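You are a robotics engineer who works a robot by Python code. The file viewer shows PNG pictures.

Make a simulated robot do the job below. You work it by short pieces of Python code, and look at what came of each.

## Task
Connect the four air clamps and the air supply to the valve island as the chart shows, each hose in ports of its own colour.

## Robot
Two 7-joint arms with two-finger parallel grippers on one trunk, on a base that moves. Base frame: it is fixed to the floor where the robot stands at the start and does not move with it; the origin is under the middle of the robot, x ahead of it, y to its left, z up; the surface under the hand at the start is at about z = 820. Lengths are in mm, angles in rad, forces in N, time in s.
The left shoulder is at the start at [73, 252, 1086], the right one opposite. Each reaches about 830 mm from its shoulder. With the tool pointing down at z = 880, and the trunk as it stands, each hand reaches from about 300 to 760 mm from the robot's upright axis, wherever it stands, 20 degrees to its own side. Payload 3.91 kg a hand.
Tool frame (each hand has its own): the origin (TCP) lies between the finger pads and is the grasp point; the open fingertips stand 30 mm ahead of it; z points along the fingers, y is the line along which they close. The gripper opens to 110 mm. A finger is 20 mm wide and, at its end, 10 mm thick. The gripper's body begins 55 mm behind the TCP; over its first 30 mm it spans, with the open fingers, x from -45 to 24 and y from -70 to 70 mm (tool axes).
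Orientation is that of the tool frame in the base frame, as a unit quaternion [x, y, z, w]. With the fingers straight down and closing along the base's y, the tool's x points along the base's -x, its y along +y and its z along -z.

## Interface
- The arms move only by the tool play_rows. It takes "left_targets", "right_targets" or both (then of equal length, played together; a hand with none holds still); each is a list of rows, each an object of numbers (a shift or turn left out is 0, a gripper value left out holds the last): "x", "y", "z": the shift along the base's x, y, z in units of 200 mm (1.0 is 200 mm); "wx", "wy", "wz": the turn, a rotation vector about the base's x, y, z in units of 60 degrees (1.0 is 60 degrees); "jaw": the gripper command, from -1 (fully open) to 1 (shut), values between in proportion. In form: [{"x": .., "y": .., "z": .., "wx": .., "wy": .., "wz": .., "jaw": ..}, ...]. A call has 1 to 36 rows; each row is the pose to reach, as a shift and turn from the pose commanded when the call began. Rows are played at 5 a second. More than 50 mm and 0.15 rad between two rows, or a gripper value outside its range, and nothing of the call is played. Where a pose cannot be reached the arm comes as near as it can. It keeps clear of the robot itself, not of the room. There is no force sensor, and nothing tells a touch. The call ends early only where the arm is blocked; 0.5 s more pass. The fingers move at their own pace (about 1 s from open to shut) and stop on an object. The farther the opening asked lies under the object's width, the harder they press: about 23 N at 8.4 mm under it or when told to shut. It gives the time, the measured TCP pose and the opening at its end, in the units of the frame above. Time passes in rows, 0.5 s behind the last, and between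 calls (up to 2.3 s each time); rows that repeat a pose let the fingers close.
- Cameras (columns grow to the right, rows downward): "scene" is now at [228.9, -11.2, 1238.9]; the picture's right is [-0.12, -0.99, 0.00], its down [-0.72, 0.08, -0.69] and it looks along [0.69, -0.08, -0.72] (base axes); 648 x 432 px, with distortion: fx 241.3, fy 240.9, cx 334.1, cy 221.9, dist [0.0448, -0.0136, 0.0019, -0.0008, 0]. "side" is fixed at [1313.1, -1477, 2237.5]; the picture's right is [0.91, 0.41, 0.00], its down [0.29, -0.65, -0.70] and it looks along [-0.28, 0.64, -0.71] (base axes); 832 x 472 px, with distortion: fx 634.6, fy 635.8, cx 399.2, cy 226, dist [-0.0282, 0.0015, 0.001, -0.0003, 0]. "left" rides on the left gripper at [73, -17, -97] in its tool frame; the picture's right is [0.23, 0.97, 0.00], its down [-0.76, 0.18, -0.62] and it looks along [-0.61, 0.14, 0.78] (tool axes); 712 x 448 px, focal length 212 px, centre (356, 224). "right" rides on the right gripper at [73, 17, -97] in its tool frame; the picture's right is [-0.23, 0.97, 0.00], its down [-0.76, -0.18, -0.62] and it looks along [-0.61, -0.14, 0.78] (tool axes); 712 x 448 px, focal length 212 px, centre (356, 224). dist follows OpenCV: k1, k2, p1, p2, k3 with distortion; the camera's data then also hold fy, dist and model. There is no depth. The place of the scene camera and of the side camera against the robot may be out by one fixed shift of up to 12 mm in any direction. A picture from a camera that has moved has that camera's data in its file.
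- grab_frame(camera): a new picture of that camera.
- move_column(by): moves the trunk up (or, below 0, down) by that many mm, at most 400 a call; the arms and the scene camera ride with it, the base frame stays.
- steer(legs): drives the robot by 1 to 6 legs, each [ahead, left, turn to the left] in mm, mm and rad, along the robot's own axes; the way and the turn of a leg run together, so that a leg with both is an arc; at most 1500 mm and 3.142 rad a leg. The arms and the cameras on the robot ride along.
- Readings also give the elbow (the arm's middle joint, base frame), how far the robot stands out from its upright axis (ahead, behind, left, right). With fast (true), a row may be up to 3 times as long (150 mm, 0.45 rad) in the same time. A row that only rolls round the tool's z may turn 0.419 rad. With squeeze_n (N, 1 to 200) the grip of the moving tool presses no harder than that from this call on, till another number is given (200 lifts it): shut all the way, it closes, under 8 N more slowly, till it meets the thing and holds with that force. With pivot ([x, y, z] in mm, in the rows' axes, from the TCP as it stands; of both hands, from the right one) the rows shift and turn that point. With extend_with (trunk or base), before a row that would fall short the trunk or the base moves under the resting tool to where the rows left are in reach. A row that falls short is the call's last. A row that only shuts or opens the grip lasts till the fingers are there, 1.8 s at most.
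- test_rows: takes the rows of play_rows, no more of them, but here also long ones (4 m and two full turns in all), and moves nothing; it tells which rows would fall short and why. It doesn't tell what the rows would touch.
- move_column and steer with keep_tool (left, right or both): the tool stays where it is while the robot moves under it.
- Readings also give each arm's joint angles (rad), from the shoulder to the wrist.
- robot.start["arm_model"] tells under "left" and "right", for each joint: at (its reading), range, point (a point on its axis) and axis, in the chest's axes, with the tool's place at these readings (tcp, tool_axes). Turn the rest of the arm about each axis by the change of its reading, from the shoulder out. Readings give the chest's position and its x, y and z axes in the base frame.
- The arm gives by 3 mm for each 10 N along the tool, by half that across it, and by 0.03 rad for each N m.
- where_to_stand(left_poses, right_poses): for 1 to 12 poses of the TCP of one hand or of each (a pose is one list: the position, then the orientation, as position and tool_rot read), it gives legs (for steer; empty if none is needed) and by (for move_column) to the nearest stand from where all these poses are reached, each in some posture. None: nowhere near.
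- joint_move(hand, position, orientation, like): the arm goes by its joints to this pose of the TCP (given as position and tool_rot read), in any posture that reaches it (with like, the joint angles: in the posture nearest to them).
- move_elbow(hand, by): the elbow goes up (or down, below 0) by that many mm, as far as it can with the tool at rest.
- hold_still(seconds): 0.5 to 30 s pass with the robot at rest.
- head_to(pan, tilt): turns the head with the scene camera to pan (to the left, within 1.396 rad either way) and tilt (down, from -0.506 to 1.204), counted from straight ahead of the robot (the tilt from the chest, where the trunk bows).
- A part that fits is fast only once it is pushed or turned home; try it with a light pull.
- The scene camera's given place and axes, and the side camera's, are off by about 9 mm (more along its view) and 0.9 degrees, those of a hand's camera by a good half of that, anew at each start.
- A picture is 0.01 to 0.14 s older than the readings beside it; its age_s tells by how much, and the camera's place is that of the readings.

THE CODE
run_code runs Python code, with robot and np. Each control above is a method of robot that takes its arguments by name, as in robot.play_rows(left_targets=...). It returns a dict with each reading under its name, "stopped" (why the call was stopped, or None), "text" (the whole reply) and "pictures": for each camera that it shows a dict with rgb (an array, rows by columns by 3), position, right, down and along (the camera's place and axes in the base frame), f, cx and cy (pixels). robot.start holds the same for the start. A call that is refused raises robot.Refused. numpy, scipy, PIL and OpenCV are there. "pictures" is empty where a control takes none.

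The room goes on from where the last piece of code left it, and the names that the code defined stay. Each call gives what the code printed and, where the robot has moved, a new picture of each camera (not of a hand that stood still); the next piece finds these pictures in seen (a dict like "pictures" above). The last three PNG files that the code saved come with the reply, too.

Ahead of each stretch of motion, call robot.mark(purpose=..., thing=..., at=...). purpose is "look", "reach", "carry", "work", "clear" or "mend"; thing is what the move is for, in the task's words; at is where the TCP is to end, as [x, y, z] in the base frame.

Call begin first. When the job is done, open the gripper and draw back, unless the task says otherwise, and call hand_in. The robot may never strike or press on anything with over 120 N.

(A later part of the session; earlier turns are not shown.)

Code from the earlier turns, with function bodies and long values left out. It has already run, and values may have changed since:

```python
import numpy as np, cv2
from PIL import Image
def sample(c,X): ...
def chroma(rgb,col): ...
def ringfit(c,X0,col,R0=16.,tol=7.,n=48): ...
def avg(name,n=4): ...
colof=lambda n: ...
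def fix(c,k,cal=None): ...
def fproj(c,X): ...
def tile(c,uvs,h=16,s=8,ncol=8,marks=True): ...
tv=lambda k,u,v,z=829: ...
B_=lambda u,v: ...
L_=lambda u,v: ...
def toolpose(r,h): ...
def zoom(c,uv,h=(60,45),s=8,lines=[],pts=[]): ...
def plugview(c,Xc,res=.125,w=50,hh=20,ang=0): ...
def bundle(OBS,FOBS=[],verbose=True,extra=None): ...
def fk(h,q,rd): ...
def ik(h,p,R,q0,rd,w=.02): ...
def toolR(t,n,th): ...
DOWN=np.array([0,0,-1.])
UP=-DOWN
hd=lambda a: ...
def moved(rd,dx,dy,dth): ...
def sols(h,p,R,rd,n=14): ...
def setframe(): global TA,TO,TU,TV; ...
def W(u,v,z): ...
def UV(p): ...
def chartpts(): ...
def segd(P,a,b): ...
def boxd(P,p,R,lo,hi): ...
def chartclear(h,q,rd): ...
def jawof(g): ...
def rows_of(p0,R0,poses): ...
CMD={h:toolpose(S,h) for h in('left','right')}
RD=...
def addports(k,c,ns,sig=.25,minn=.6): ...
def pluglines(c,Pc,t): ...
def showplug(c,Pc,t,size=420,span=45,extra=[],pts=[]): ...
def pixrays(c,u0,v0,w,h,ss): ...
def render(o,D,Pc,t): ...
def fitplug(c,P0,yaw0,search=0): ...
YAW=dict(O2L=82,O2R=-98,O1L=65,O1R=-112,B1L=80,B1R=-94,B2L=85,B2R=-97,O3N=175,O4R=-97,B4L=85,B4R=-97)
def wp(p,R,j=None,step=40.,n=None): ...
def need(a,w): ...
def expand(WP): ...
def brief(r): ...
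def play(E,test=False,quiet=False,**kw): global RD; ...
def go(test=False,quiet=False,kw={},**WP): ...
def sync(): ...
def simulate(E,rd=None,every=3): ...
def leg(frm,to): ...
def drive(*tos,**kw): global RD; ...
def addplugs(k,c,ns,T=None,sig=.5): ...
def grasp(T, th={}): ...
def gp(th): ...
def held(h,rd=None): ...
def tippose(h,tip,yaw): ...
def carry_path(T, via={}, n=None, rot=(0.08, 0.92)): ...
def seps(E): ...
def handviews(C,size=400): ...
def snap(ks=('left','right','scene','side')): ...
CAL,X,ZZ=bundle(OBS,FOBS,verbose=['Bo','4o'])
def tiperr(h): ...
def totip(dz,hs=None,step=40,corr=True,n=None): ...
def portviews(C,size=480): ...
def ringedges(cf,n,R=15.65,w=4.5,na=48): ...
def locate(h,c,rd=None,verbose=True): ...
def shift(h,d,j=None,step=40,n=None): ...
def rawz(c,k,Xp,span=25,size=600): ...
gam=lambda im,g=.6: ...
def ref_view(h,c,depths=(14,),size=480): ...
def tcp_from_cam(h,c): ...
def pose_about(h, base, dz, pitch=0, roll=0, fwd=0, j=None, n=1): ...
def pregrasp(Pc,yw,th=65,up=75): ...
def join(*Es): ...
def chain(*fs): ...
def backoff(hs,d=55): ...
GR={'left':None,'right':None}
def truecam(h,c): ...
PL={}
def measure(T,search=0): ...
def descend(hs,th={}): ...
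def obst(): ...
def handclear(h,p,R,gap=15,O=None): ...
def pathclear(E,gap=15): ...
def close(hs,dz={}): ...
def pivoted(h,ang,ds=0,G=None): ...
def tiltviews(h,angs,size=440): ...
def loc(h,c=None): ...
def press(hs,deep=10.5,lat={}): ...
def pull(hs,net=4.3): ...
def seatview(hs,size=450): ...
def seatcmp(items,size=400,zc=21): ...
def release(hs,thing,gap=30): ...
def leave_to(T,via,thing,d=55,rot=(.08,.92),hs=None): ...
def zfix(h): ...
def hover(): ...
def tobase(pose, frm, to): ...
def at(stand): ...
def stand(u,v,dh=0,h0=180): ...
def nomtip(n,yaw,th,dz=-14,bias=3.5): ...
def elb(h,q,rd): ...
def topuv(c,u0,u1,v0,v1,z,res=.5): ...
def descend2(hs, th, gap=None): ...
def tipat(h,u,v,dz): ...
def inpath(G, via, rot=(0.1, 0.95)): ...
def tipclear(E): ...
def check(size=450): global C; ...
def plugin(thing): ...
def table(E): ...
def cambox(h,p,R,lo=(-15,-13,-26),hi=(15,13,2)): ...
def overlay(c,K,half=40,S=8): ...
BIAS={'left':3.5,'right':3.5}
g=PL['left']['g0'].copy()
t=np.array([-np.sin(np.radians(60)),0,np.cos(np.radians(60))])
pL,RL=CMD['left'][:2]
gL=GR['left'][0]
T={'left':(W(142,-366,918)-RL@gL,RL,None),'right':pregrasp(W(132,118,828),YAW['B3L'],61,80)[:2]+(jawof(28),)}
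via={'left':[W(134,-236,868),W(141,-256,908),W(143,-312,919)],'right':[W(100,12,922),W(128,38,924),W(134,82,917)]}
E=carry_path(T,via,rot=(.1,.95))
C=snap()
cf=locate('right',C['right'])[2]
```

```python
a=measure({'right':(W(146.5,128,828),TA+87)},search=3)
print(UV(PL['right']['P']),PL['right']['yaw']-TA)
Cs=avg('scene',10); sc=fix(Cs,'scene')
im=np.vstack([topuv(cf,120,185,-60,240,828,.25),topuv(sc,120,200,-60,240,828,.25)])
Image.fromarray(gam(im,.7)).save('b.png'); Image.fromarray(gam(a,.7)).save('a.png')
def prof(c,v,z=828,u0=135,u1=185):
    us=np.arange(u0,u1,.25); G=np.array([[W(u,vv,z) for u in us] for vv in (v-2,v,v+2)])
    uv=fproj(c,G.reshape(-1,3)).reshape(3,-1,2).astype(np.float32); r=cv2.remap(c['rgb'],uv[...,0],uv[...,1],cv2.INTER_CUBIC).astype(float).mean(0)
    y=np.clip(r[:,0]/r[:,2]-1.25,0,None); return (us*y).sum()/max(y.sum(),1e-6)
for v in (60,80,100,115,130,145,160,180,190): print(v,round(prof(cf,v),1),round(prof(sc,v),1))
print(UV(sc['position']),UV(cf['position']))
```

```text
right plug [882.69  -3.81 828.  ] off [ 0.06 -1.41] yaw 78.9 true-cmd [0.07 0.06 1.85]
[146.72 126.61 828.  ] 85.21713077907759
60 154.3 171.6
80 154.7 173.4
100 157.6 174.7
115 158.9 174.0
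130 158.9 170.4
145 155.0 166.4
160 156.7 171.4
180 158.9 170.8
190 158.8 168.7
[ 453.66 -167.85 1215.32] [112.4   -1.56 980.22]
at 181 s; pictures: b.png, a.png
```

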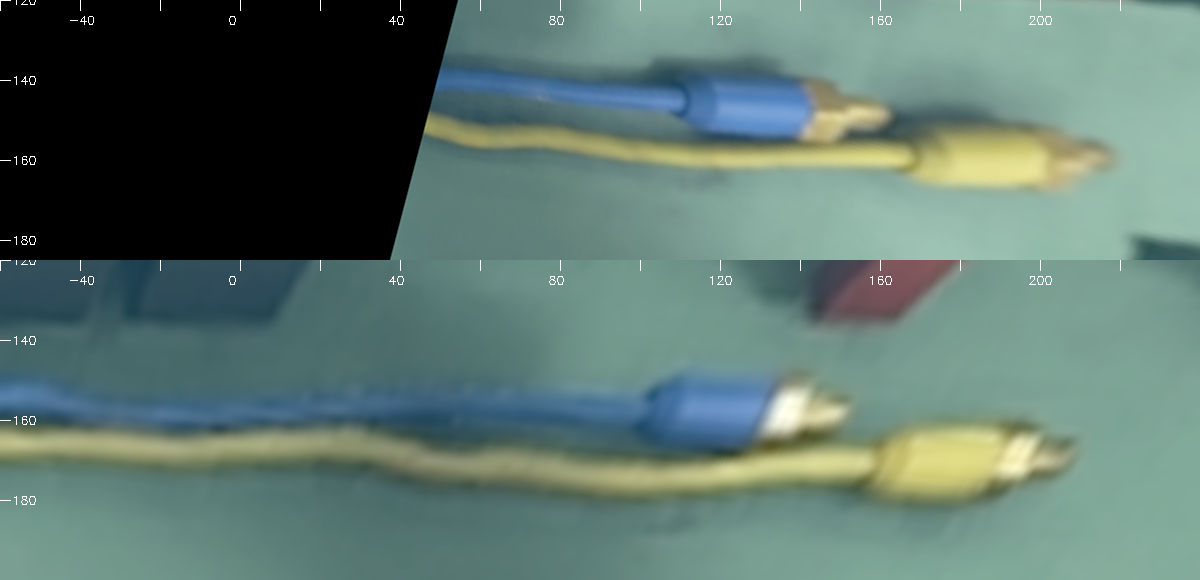

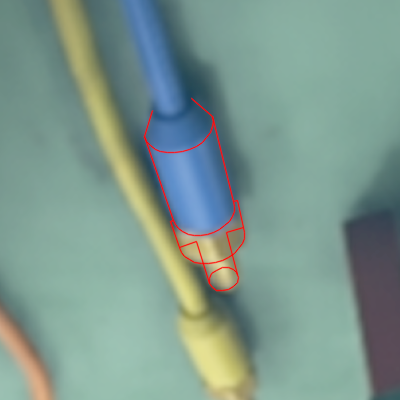

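```python
th=61; yw=80.; R=toolR(hd(yw),DOWN,th); t=np.array([-np.sin(np.radians(th)),0,np.cos(np.radians(th))])
gs=gp(th)+BIAS['right']*t; P=PL['right']['P'].copy(); P[2]=827.6
p0=P-R@gs-PL['right']['e']*[1,1,.7]; side=hd(yw-90)
print('side in table',side@TU, 'corner',UV(p0+PL['right']['e']+R@[10,0,30]))
p1=p0+UP*8.5; p2=p1-side*14; p3=p0-side*14
print(handclear('right',p3,R,21))
robot.mark(purpose='reach',thing='blue hose (valve 3 to clamp D)',at=p3.round(1).tolist())
go(right=[wp(p0+UP*30,R,jawof(21),30),wp(p1,R,None,n=2),wp(p1-side*6,R,None,n=1),wp(p2,R,None,n=1),wp(p2-UP*2,R,None,n=1),wp(p3,R,None,n=1)])
a=measure({'right':(P-side*11,yw)},search=3); Image.fromarray(gam(a,.7)).save('a.png')
pt=CMD['right'][0]+PL['right']['e']; print('in hand',R.T@(PL['right']['P']-pt),'want',gs,'corner',UV(pt+R@[10,0,30]))
```

```text
side in table 0.9979534595894072 corner [146.23 118.91 821.4 ]
{'blocks': [13, 35, 52, 33], 'lever': [37, 65, 22, 30], 'knob': [245, 258, 244, 251], 'plugs': [32, 52, 74, 67]}
t=182.9 stopped=None
 left p=[ 826.8 -479.3  941.8] err=[ 0.72  0.72 -1.23] rot=[0.06 0.11 0.13] gap=13.1 q=[2.513, 0.271, -2.107, 1.524, -1.382, 1.665, -0.487] el=[ 979. -642. 1206.]
 right p=[865.8 -13.4 852.2] err=[-0.69  1.35  1.56] rot=[ 0.19 -0.08  0.18] gap=21.1 q=[2.332, 0.567, -2.129, 1.58, -1.634, 1.58, -0.525] el=[1063.   77. 1138.]
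 base [1383.6, -360.2, 3.041] chest [1330.6, -356.2, 1099.9]
right plug [869.15  -5.95 828.  ] off [-2.71 -4.05] yaw 84.4 true-cmd [-0.71  1.08  1.17]
in hand [ 4.39 -1.97 24.8 ] want [-0.02  0.   27.84] corner [131.37 120.73 820.73]
at 183 s; pictures: scene, right, side, a.png
```

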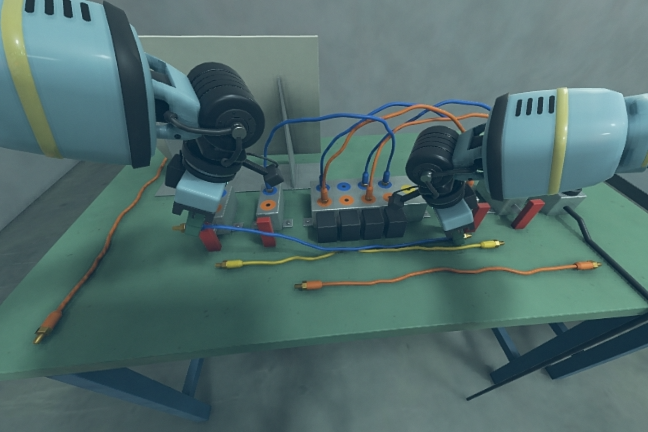

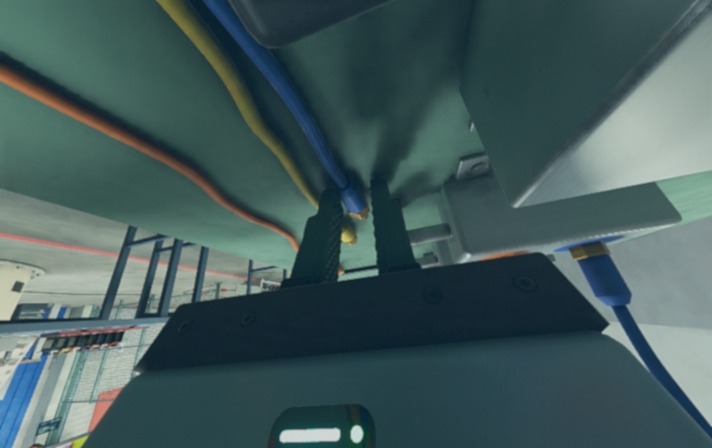

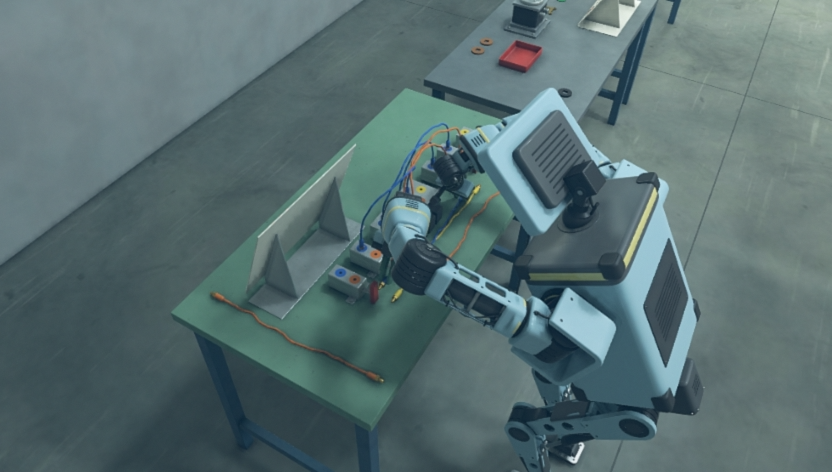

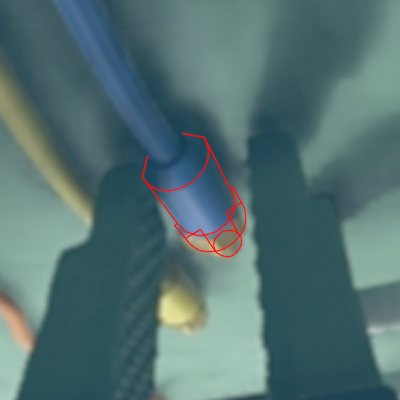

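```python
Cs2=avg('scene',10); sc2=fix(Cs2,'scene')
im=np.vstack([topuv(sc,110,200,70,230,828,.2),topuv(sc2,110,200,70,230,828,.2)])
cf2=locate('right',avg('right',6))[2]
im2=np.vstack([showplug(cf2,P-side*12+hd(83)*d,hd(83),450,25) for d in (-1,-4)])
Image.fromarray(gam(np.hstack([im,im2]),.6)).save('a.png')
```

```text
right rings {'Bb': 25, 'Bo': 19} d [ 0.53 -1.1   0.67] +- [0.61 1.23 0.31] deg [-0.16 -0.08  0.1 ] res 0.49
at 183 s; pictures: a.png
```

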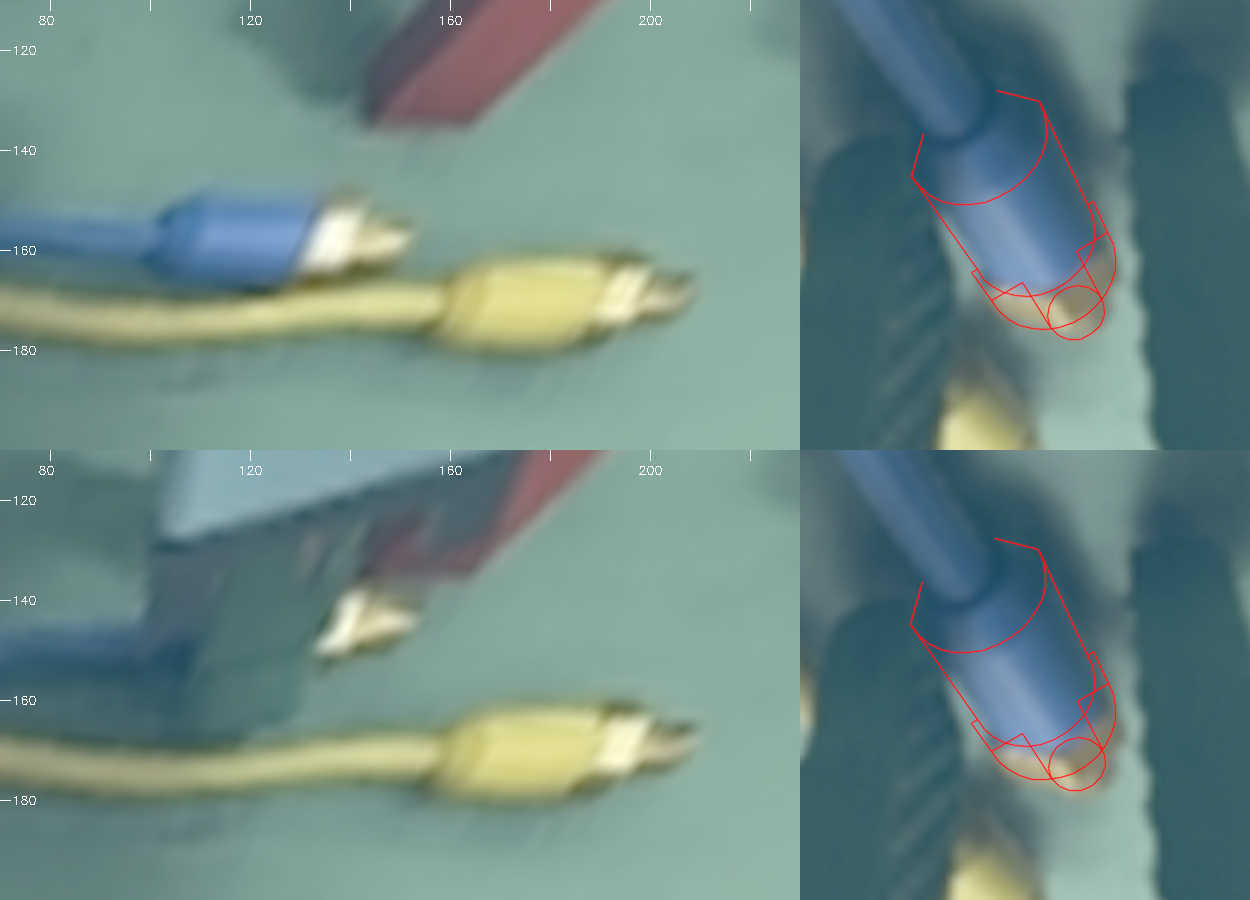

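```python
Pn=W(133,127.3,828); pt=CMD['right'][0]+np.array([-.5,1.,1.3]); g=R.T@(Pn-pt); print(g); g[1]=0
GR['right']=(g,t.copy())
close(['right'],{'right':0.})
PORT={'left':'Db','right':'3b'}; YW={'left':TA+180-55,'right':TA+180}
for h in PORT:
    p,R_=tipat(h,*UV(X[PORT[h]])[:2],-14)[:2]; q,e=ik(h,p,R_,np.array(RD[h+'_joint angles']),RD)[:2]; print(h,handclear(h,p,R_,13),np.round(q,2))
```

```text
[ 0.67 -0.99 27.  ]
right gap 13.4 [ 0.67  0.   27.  ]
left {'blocks': [43, 73, 8, 21], 'lever': [23, 52, 72, 56], 'knob': [758, 782, 734, 748], 'plugs': [147, 175, 89, 106]} [ 1.9   0.85 -1.52  1.41 -0.97  0.56 -0.85]
right {'blocks': [24, 35, 8, 20], 'lever': [87, 93, 159, 137], 'knob': [402, 408, 456, 447], 'plugs': [21, 51, 25, 17]} [ 2.06  0.43 -1.79  1.72 -2.75  1.24  1.65]
at 184 s; pictures: scene, right, side
```

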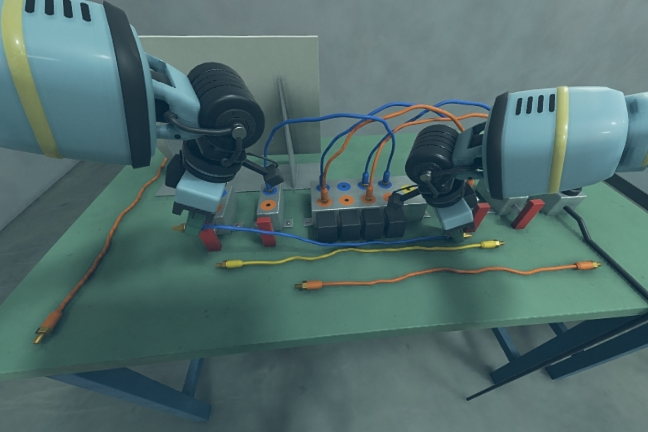

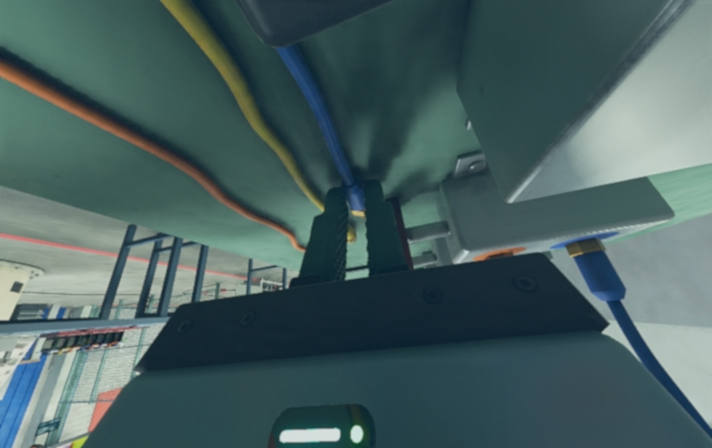

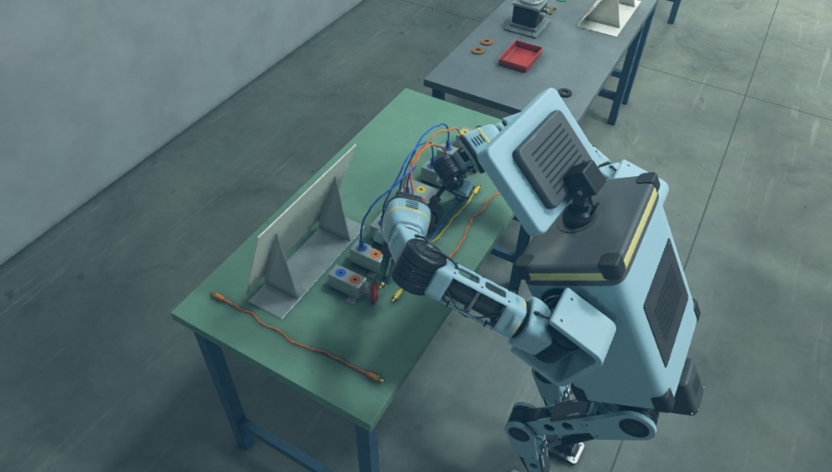

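```python
G={'left':[(95,-415,42),(45,-392,26),(10,-376,12),7],'right':[(135,-95.8,24),(80,-95.8,16),(25,-95.8,11),7]}
via={'left':[W(143,-372,930),W(135,-390,945),W(118,-408,952)],'right':[W(140,112,885),W(150,50,928),W(152,-40,938)]}
E=inpath(G,via,rot=(.08,.92))
seps(E); simulate(E); pathclear(E,13); tipclear(E); play(E,test=True)
def camclear(E):
    O=obst()
    for h in E:
        s=-1 if h=='left' else 1
        print(h,'cam',{k:round(min(np.linalg.norm(P_-(p+R@[80,19*s,-106]),axis=1).min()-19 for p,R,j in E[h])) for k,P_ in O.items()})
camclear(E); print(len(E['left']))
```

```text
plug sep [500. 495. 487. 469. 441. 403. 368. 344. 328. 314. 298. 281. 277.] min wrist 292 min cam 260
left ik err 0.0 end q [ 2.02  0.86 -1.65  1.43 -0.88  0.54 -0.86] elbow [1029. -814. 1068.] chart {'up': 342, 'fore': 192, 'wrist': 149, 'body': 115, 'cam': 116}
right ik err 0.0 end q [ 2.11  0.44 -1.78  1.74 -2.71  1.25  1.64] elbow [1036.   40. 1084.] chart {'up': 441, 'fore': 259, 'wrist': 202, 'body': 194, 'cam': 170}
left {'blocks': [56, 84, 29, 42], 'lever': [33, 61, 19, 43], 'knob': [672, 653, 723, 697], 'plugs': [98, 111, 89, 107]}
right {'blocks': [21, 44, 29, 39], 'lever': [44, 73, 20, 28], 'knob': [229, 244, 243, 250], 'plugs': [31, 58, 25, 17]}
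left plug to {'blocks': 5, 'lever': 29, 'knob': 729, 'plugs': 99}
right plug to {'blocks': 4, 'lever': 13, 'knob': 225, 'plugs': 37}
25 rows: every row is in reach
left cam {'blocks': 115, 'lever': 83, 'knob': 595, 'plugs': 114}
right cam {'blocks': 25, 'lever': 144, 'knob': 352, 'plugs': 46}
25
at 184 s; pictures: scene, side
```

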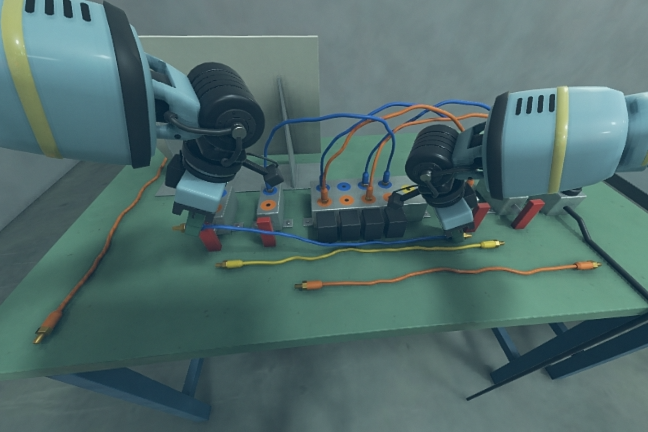

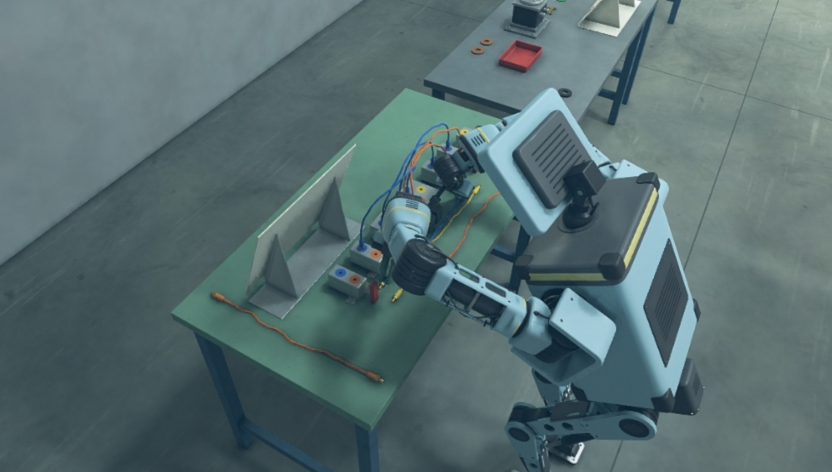

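```python
robot.mark(purpose='carry',thing='blue hose (valve 3 to clamp D)',at=E['right'][-1][0].round(1).tolist())
play(E); check()
```

```text
t=189.3 stopped=None
 left p=[ 693.6 -502.1  928.4] err=[0.19 2.57 0.42] rot=[ 0.15 -0.1  -0.12] gap=13.1 q=[2.014, 0.853, -1.635, 1.424, -0.885, 0.539, -0.855] el=[1031. -814. 1067.]
 right p=[ 735.9 -209.3  925.4] err=[-0.36  2.06 -1.94] rot=[-0.01  0.04  0.22] gap=12.8 q=[2.18, 0.421, -1.887, 1.735, -2.676, 1.208, 1.712] el=[1037.   38. 1105.]
 base [1383.6, -360.2, 3.041] chest [1330.8, -355.6, 1100.4]
left true-cmd [0.81 3.17 0.93]  tip [0.92 3.18 7.91] gap 13.1
right true-cmd [ 1.16  0.87 -0.58]  tip [1.26 0.78 6.36] gap 12.8
at 189 s; pictures: scene, right, left, side, a.png
```

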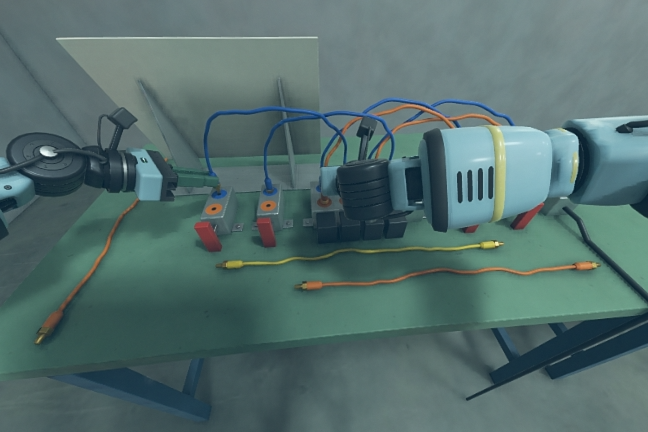

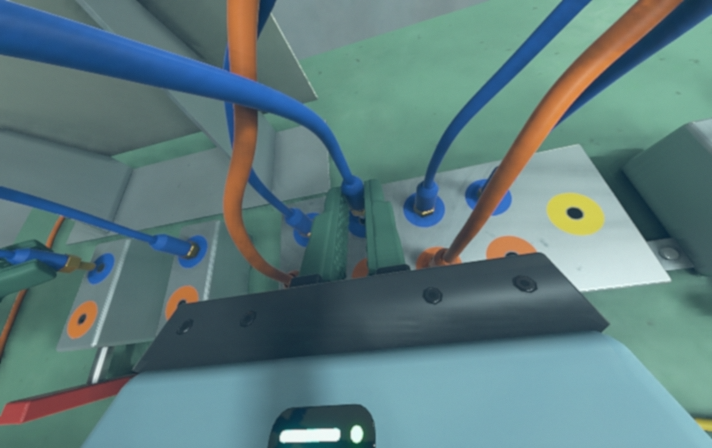

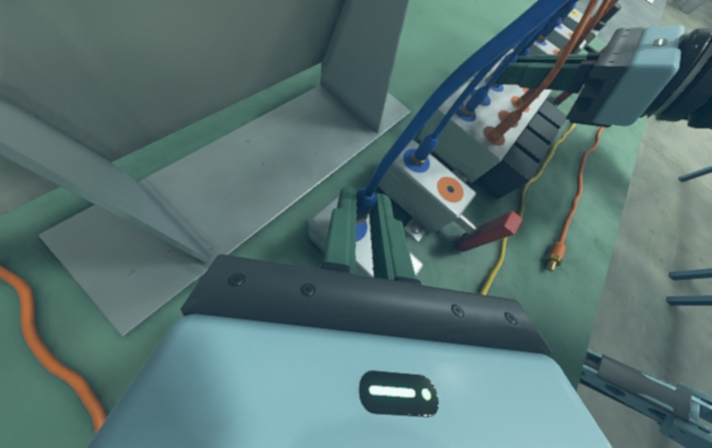

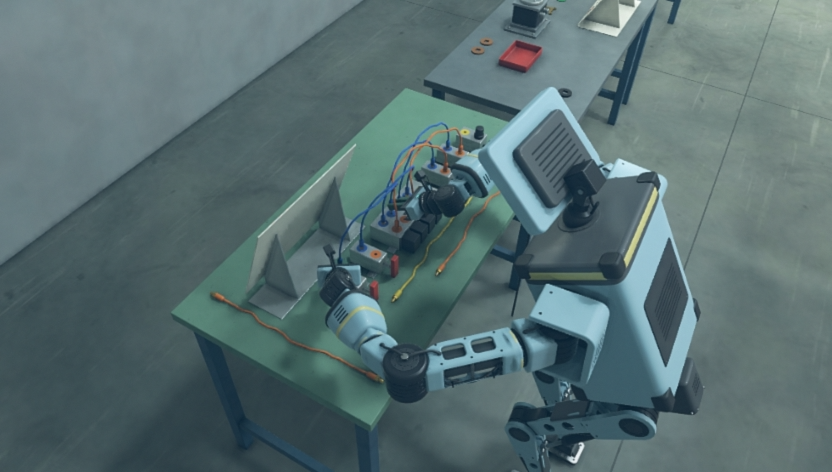

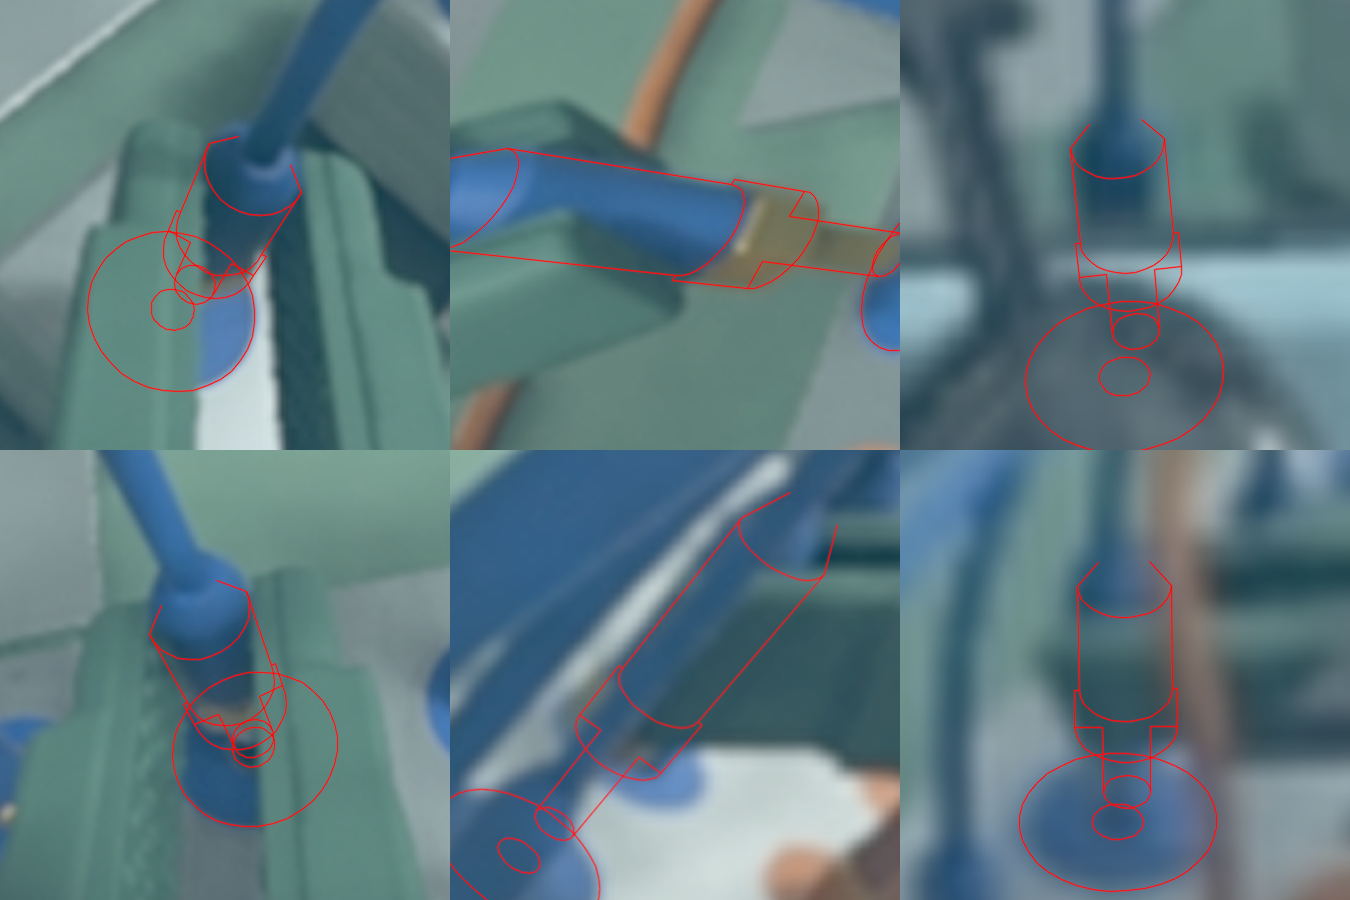

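```python
C={k:avg(k,8) for k in ('left','right','side')}; Lc={h:locate(h,C[h],verbose=False) for h in('left','right')}
p,R,cf=Lc['right']; g,t=GR['right']; dn=np.array([t[2],0,-t[0]]); rows=[]
for fwd,ax in ((0,0),(2,0),(1,-3)):
    Pc=p+R@(g+fwd*dn+ax*t); rows.append(np.vstack([showplug(k,Pc,R@t,400,38) for k in(cf,Lc['left'][2],fix(C['side'],'side'))]))
Image.fromarray(gam(np.hstack(rows),.6)).save('a.png')
```

```text
at 189 s; pictures: a.png
```

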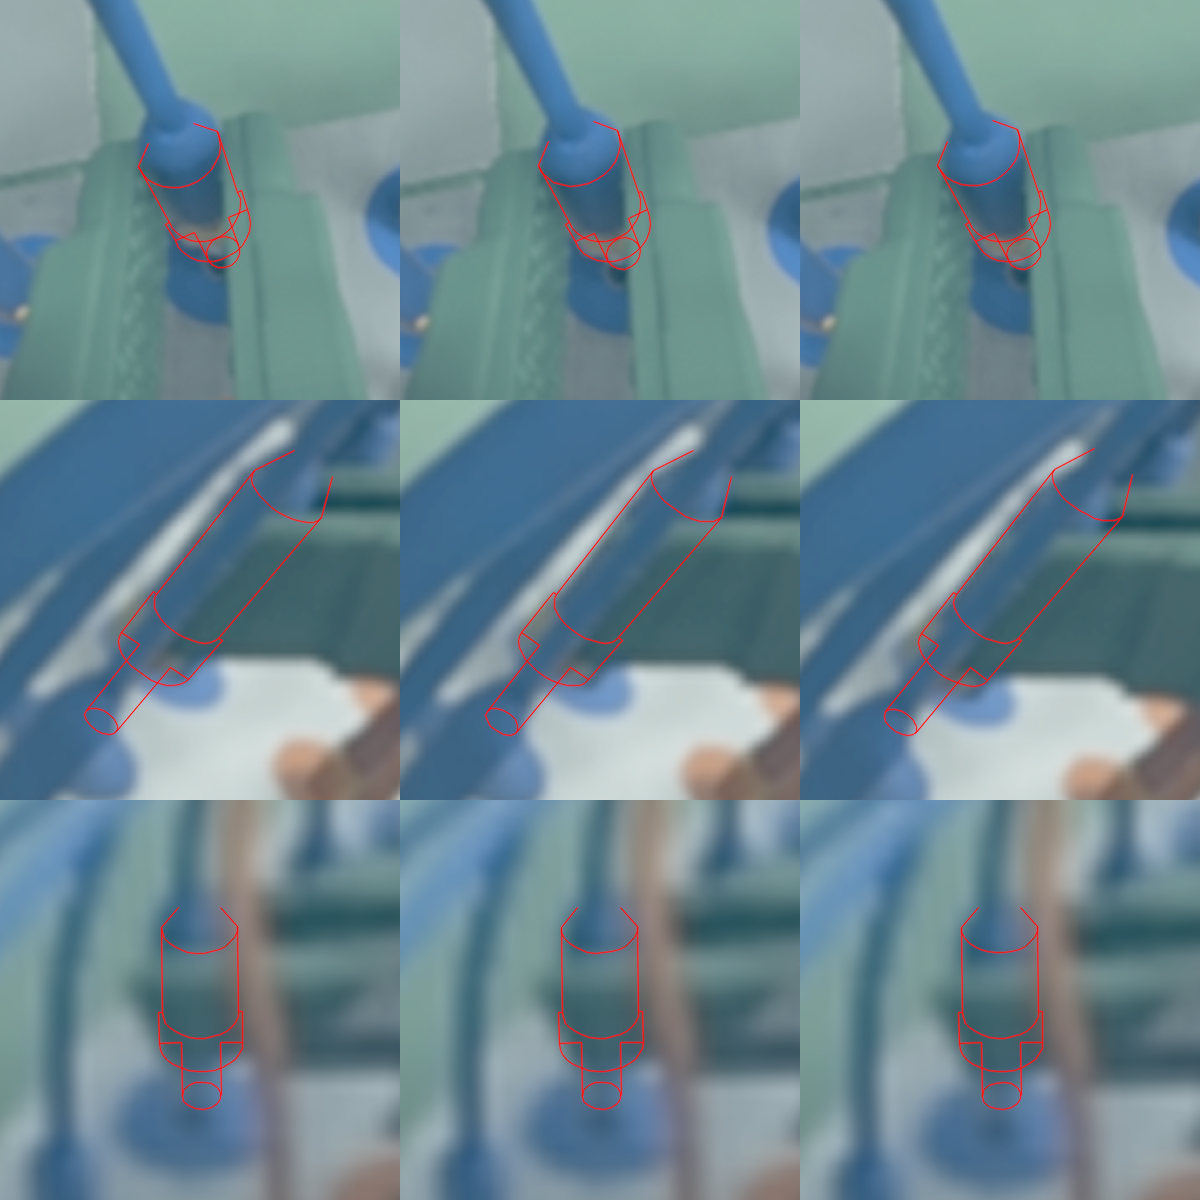

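```python
GR['right']=(g+1.2*dn,t)
plugin('blue hose (valve 3 to clamp D)')
```

```text
left pressed: tip [  0.13   0.33 -12.55] lag 9.5 gap 13.1 q5 -0.873
right pressed: tip [  1.62  -0.16 -13.16] lag 8.9 gap 12.8 q5 -2.714
left pulled: tip [  0.18   0.65 -12.91] rise -0.36 lag -4.5 gap 13.1
right pulled: tip [  1.65  -0.13 -13.07] rise 0.09 lag -3.9 gap 12.7
True
at 192 s; pictures: scene, right, left, side, a.png
```

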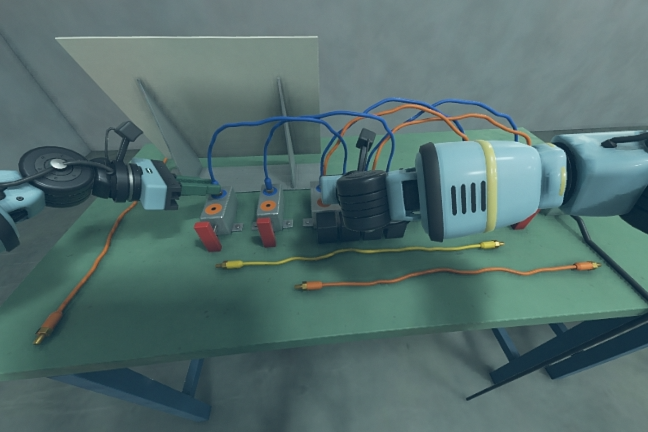

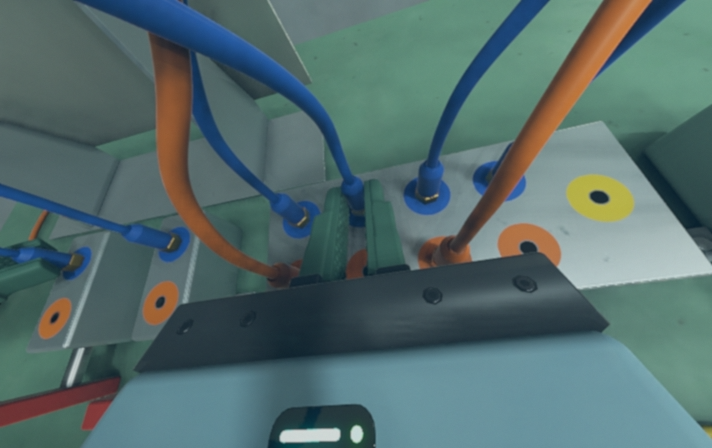

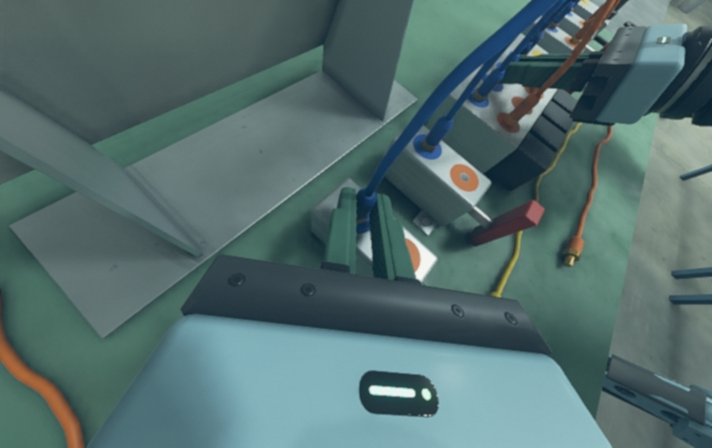

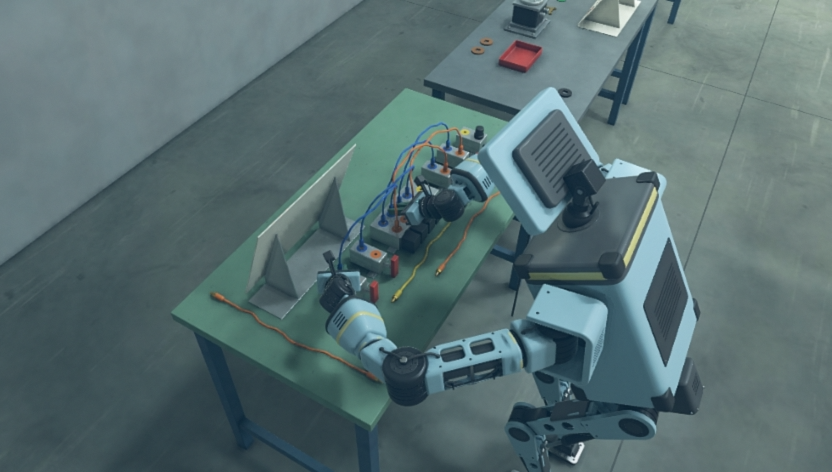

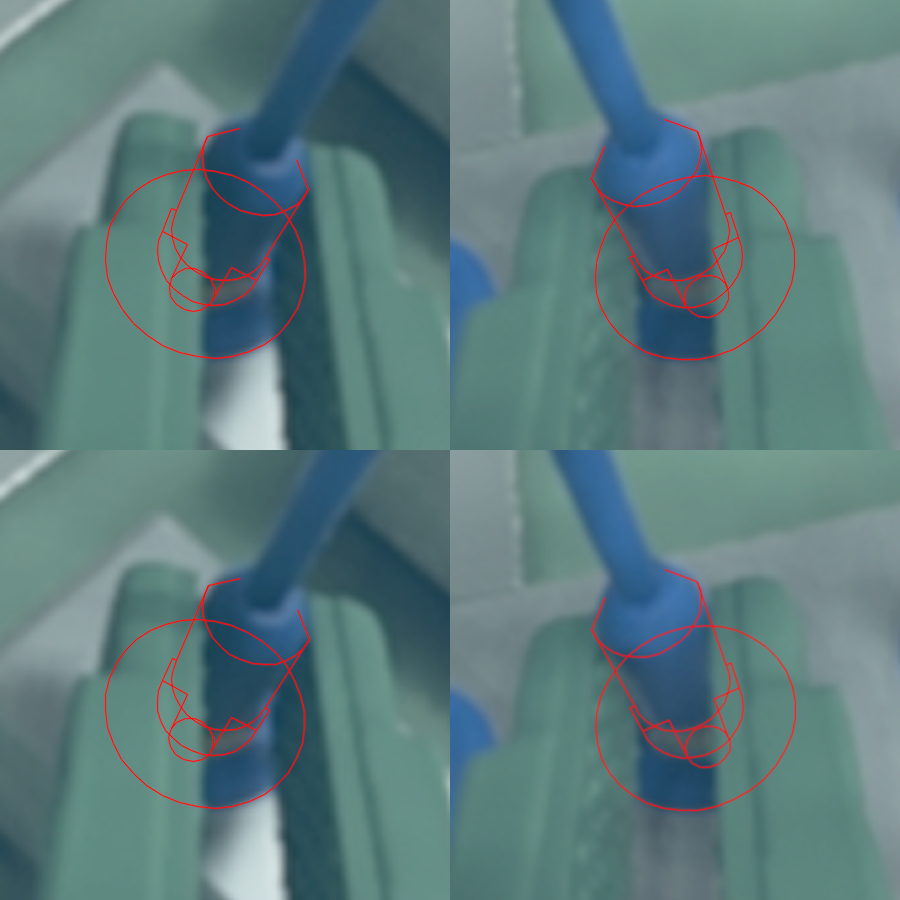

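```python
release(['left','right'],'blue hose (valve 3 to clamp D)',gap=25)
O=obst()
for th in (55,58,61):
    for yaw in (0,-18,-30,-50):
        for n in ('Co','Do'):
            p,R=nomtip(n,yaw,th); q,e=ik('left',p,R,np.array([2.24,.79,-1.96,1.76,-2.45,.63,1.21] if yaw>-40 else RD['left_joint angles']),RD)[:2]
            hc=handclear('left',p,R,26,O); print(n,th,yaw,hc['lever'],hc['plugs'],np.round(e,2),np.round(q,2))
    for n,yaws in (('1o',(0,10,25)),('3o',(0,))):
      for yaw in yaws:
        p,R=nomtip(n,yaw,th); q,e=ik('right',p,R,np.array(RD['right_joint angles']),RD)[:2]
        hc=handclear('right',p,R,24,O); print(n,th,yaw,hc['plugs'],hc['blocks'],np.round(e,2),np.round(q,2))
    for h,n,q0 in(('right','O4L',[2.43,.6,-2.02,1.63,-1.6,1.74,-.59]),('left','O4R',[2.4,-.12,-2.02,1.1,-1.4,1.8,-.52])):
      for up in (0,80):
        p,R,j=pregrasp(X[n],YAW[n],th,up); q,e=ik(h,p,R,np.array(q0),RD)[:2]; print(n,th,up,np.round(e,2),np.round(q,2))
```

```text
Co 55 0 [24, 54, 25, 16] [77, 106, 34, 56] 0.0 [ 2.01  0.48 -1.68  1.86 -2.66  1.34  1.57]
Do 55 0 [24, 54, 25, 16] [104, 132, 34, 56] 0.0 [ 2.19  0.76 -1.91  1.98 -2.64  1.11  1.6 ]
Co 55 -18 [8, 32, 20, 13] [85, 114, 33, 54] 0.0 [ 2.17  0.6  -1.88  1.9  -2.61  0.93  1.46]
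Do 55 -18 [24, 54, 20, 13] [102, 131, 33, 54] 0.0 [ 2.21  0.88 -1.94  1.96 -2.58  0.73  1.3 ]
Co 55 -30 [7, 20, 18, 10] [69, 96, 29, 50] 0.0 [ 2.2   0.66 -1.92  1.87 -2.53  0.66  1.25]
Do 55 -30 [27, 57, 18, 10] [98, 127, 29, 50] 0.0 [ 2.3   0.91 -2.06  1.89 -2.41  0.44  1.04]
Co 55 -50 [15, 20, 18, 10] [38, 62, 22, 39] 0.0 [ 1.9   0.75 -1.51  1.72 -1.86  0.56  0.16]
Do 55 -50 [38, 68, 18, 10] [88, 117, 22, 39] 0.0 [ 2.17  0.95 -1.88  1.69 -1.22  0.38 -0.41]
1o 55 0 [62, 92, 19, 17] [43, 71, 9, 24] 0.0 [ 2.2   0.72 -1.92  1.99 -2.64  1.17  1.65]
1o 55 10 [68, 98, 19, 22] [41, 69, 9, 23] 0.0 [ 2.23  0.8  -1.96  2.   -2.65  0.96  1.53]
1o 55 25 [75, 88, 19, 31] [41, 70, 9, 23] 0.0 [ 2.31  0.87 -2.06  1.96 -2.57  0.61  1.31]
3o 55 0 [62, 92, 19, 16] [43, 71, 9, 24] 0.0 [ 2.16  0.45 -1.87  1.87 -2.6   1.3   1.72]
O4L 55 0 0.0 [ 2.43  1.15 -2.24  1.9  -2.    1.62 -0.75]
O4L 55 80 0.0 [ 2.57  1.2  -2.15  1.94 -1.92  1.79 -0.86]
O4R 55 0 0.0 [ 2.23 -0.23 -2.02  1.25 -1.38  1.77 -0.17]
O4R 55 80 0.0 [ 2.39 -0.2  -1.95  1.29 -1.28  1.86 -0.19]
Co 58 0 [22, 52, 25, 14] [78, 107, 34, 57] 0.0 [ 1.94  0.48 -1.63  1.88 -2.76  1.37  1.55]
Do 58 0 [22, 52, 25, 14] [106, 134, 34, 57] 0.0 [ 2.16  0.76 -1.9   1.99 -2.73  1.13  1.63]
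Co 58 -18 [5, 30, 19, 11] [87, 115, 33, 55] 0.0 [ 2.13  0.61 -1.86  1.92 -2.71  0.94  1.49]
Do 58 -18 [22, 52, 19, 11] [104, 133, 33, 55] 0.0 [ 2.16  0.9  -1.9   1.97 -2.69  0.73  1.36]
Co 58 -30 [3, 15, 18, 9] [69, 96, 29, 51] 0.0 [ 2.15  0.68 -1.88  1.89 -2.64  0.66  1.29]
Do 58 -30 [25, 55, 18, 9] [100, 129, 29, 51] 0.0 [ 2.23  0.94 -2.    1.9  -2.53  0.44  1.11]
Co 58 -50 [11, 14, 18, 9] [37, 62, 22, 40] 0.0 [ 1.86  0.76 -1.48  1.73 -1.9   0.51  0.16]
Do 58 -50 [36, 66, 18, 9] [90, 119, 22, 40] 0.0 [ 2.15  0.96 -1.88  1.7  -1.14  0.32 -0.51]
1o 58 0 [63, 93, 19, 17] [39, 68, 9, 23] 0.0 [ 2.18  0.72 -1.93  2.01 -2.72  1.19  1.7 ]
1o 58 10 [70, 100, 19, 23] [38, 66, 9, 22] 0.0 [ 2.2   0.81 -1.96  2.01 -2.74  0.97  1.58]
1o 58 25 [75, 88, 19, 32] [38, 66, 9, 22] 0.0 [ 2.28  0.89 -2.05  1.97 -2.7   0.6   1.4 ]
3o 58 0 [63, 93, 19, 17] [39, 68, 9, 23] 0.0 [ 2.15  0.45 -1.88  1.89 -2.67  1.32  1.76]
O4L 58 0 0.0 [ 2.43  1.18 -2.22  1.9  -1.97  1.59 -0.79]
O4L 58 80 0.0 [ 2.57  1.22 -2.13  1.93 -1.89  1.77 -0.89]
O4R 58 0 0.0 [ 2.26 -0.2  -2.03  1.29 -1.35  1.71 -0.16]
O4R 58 80 0.0 [ 2.4  -0.17 -1.94  1.32 -1.27  1.81 -0.19]
Co 61 0 [20, 50, 25, 12] [79, 108, 34, 57] 0.0 [ 2.11  0.46 -1.86  1.89 -2.76  1.32  1.75]
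Do 61 0 [20, 50, 25, 12] [107, 136, 34, 57] 0.0 [ 2.12  0.77 -1.88  2.01 -2.82  1.15  1.66]
Co 61 -18 [4, 27, 19, 10] [88, 116, 33, 56] 0.0 [ 2.09  0.62 -1.84  1.93 -2.81  0.95  1.53]
Do 61 -18 [20, 50, 19, 10] [106, 135, 33, 56] 0.0 [ 2.11  0.92 -1.87  1.98 -2.79  0.73  1.4 ]
Co 61 -30 [0, 9, 18, 8] [70, 97, 29, 52] 0.0 [ 2.09  0.7  -1.84  1.9  -2.74  0.67  1.34]
Do 61 -30 [24, 54, 18, 8] [102, 131, 29, 52] 0.0 [ 2.16  0.96 -1.93  1.91 -2.65  0.43  1.17]
Co 61 -50 [6, 8, 18, 8] [37, 62, 22, 41] 0.0 [ 1.89  0.78 -1.56  1.74 -1.93  0.4   0.22]
Do 61 -50 [35, 65, 18, 8] [91, 121, 22, 41] 0.0 [ 2.06  0.99 -1.79  1.7  -1.13  0.3  -0.56]
1o 61 0 [64, 94, 19, 18] [36, 65, 10, 22] 0.0 [ 2.16  0.73 -1.94  2.02 -2.81  1.2   1.73]
1o 61 10 [71, 101, 19, 24] [34, 63, 9, 21] 0.0 [ 2.18  0.81 -1.96  2.03 -2.84  0.98  1.63]
1o 61 25 [75, 88, 19, 33] [35, 63, 9, 21] 0.0 [ 2.23  0.91 -2.02  1.98 -2.82  0.61  1.46]
3o 61 0 [64, 94, 19, 17] [36, 65, 10, 22] 0.0 [ 2.14  0.45 -1.89  1.9  -2.75  1.34  1.79]
O4L 61 0 0.0 [ 2.43  1.21 -2.2   1.89 -1.94  1.57 -0.82]
O4L 61 80 0.0 [ 2.56  1.24 -2.1   1.91 -1.86  1.75 -0.92]
O4R 61 0 0.0 [ 2.27 -0.17 -2.01  1.33 -1.36  1.67 -0.15]
O4R 61 80 0.0 [ 2.41 -0.13 -1.93  1.36 -1.26  1.76 -0.18]
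at 193 s; pictures: scene, right, left, side
```

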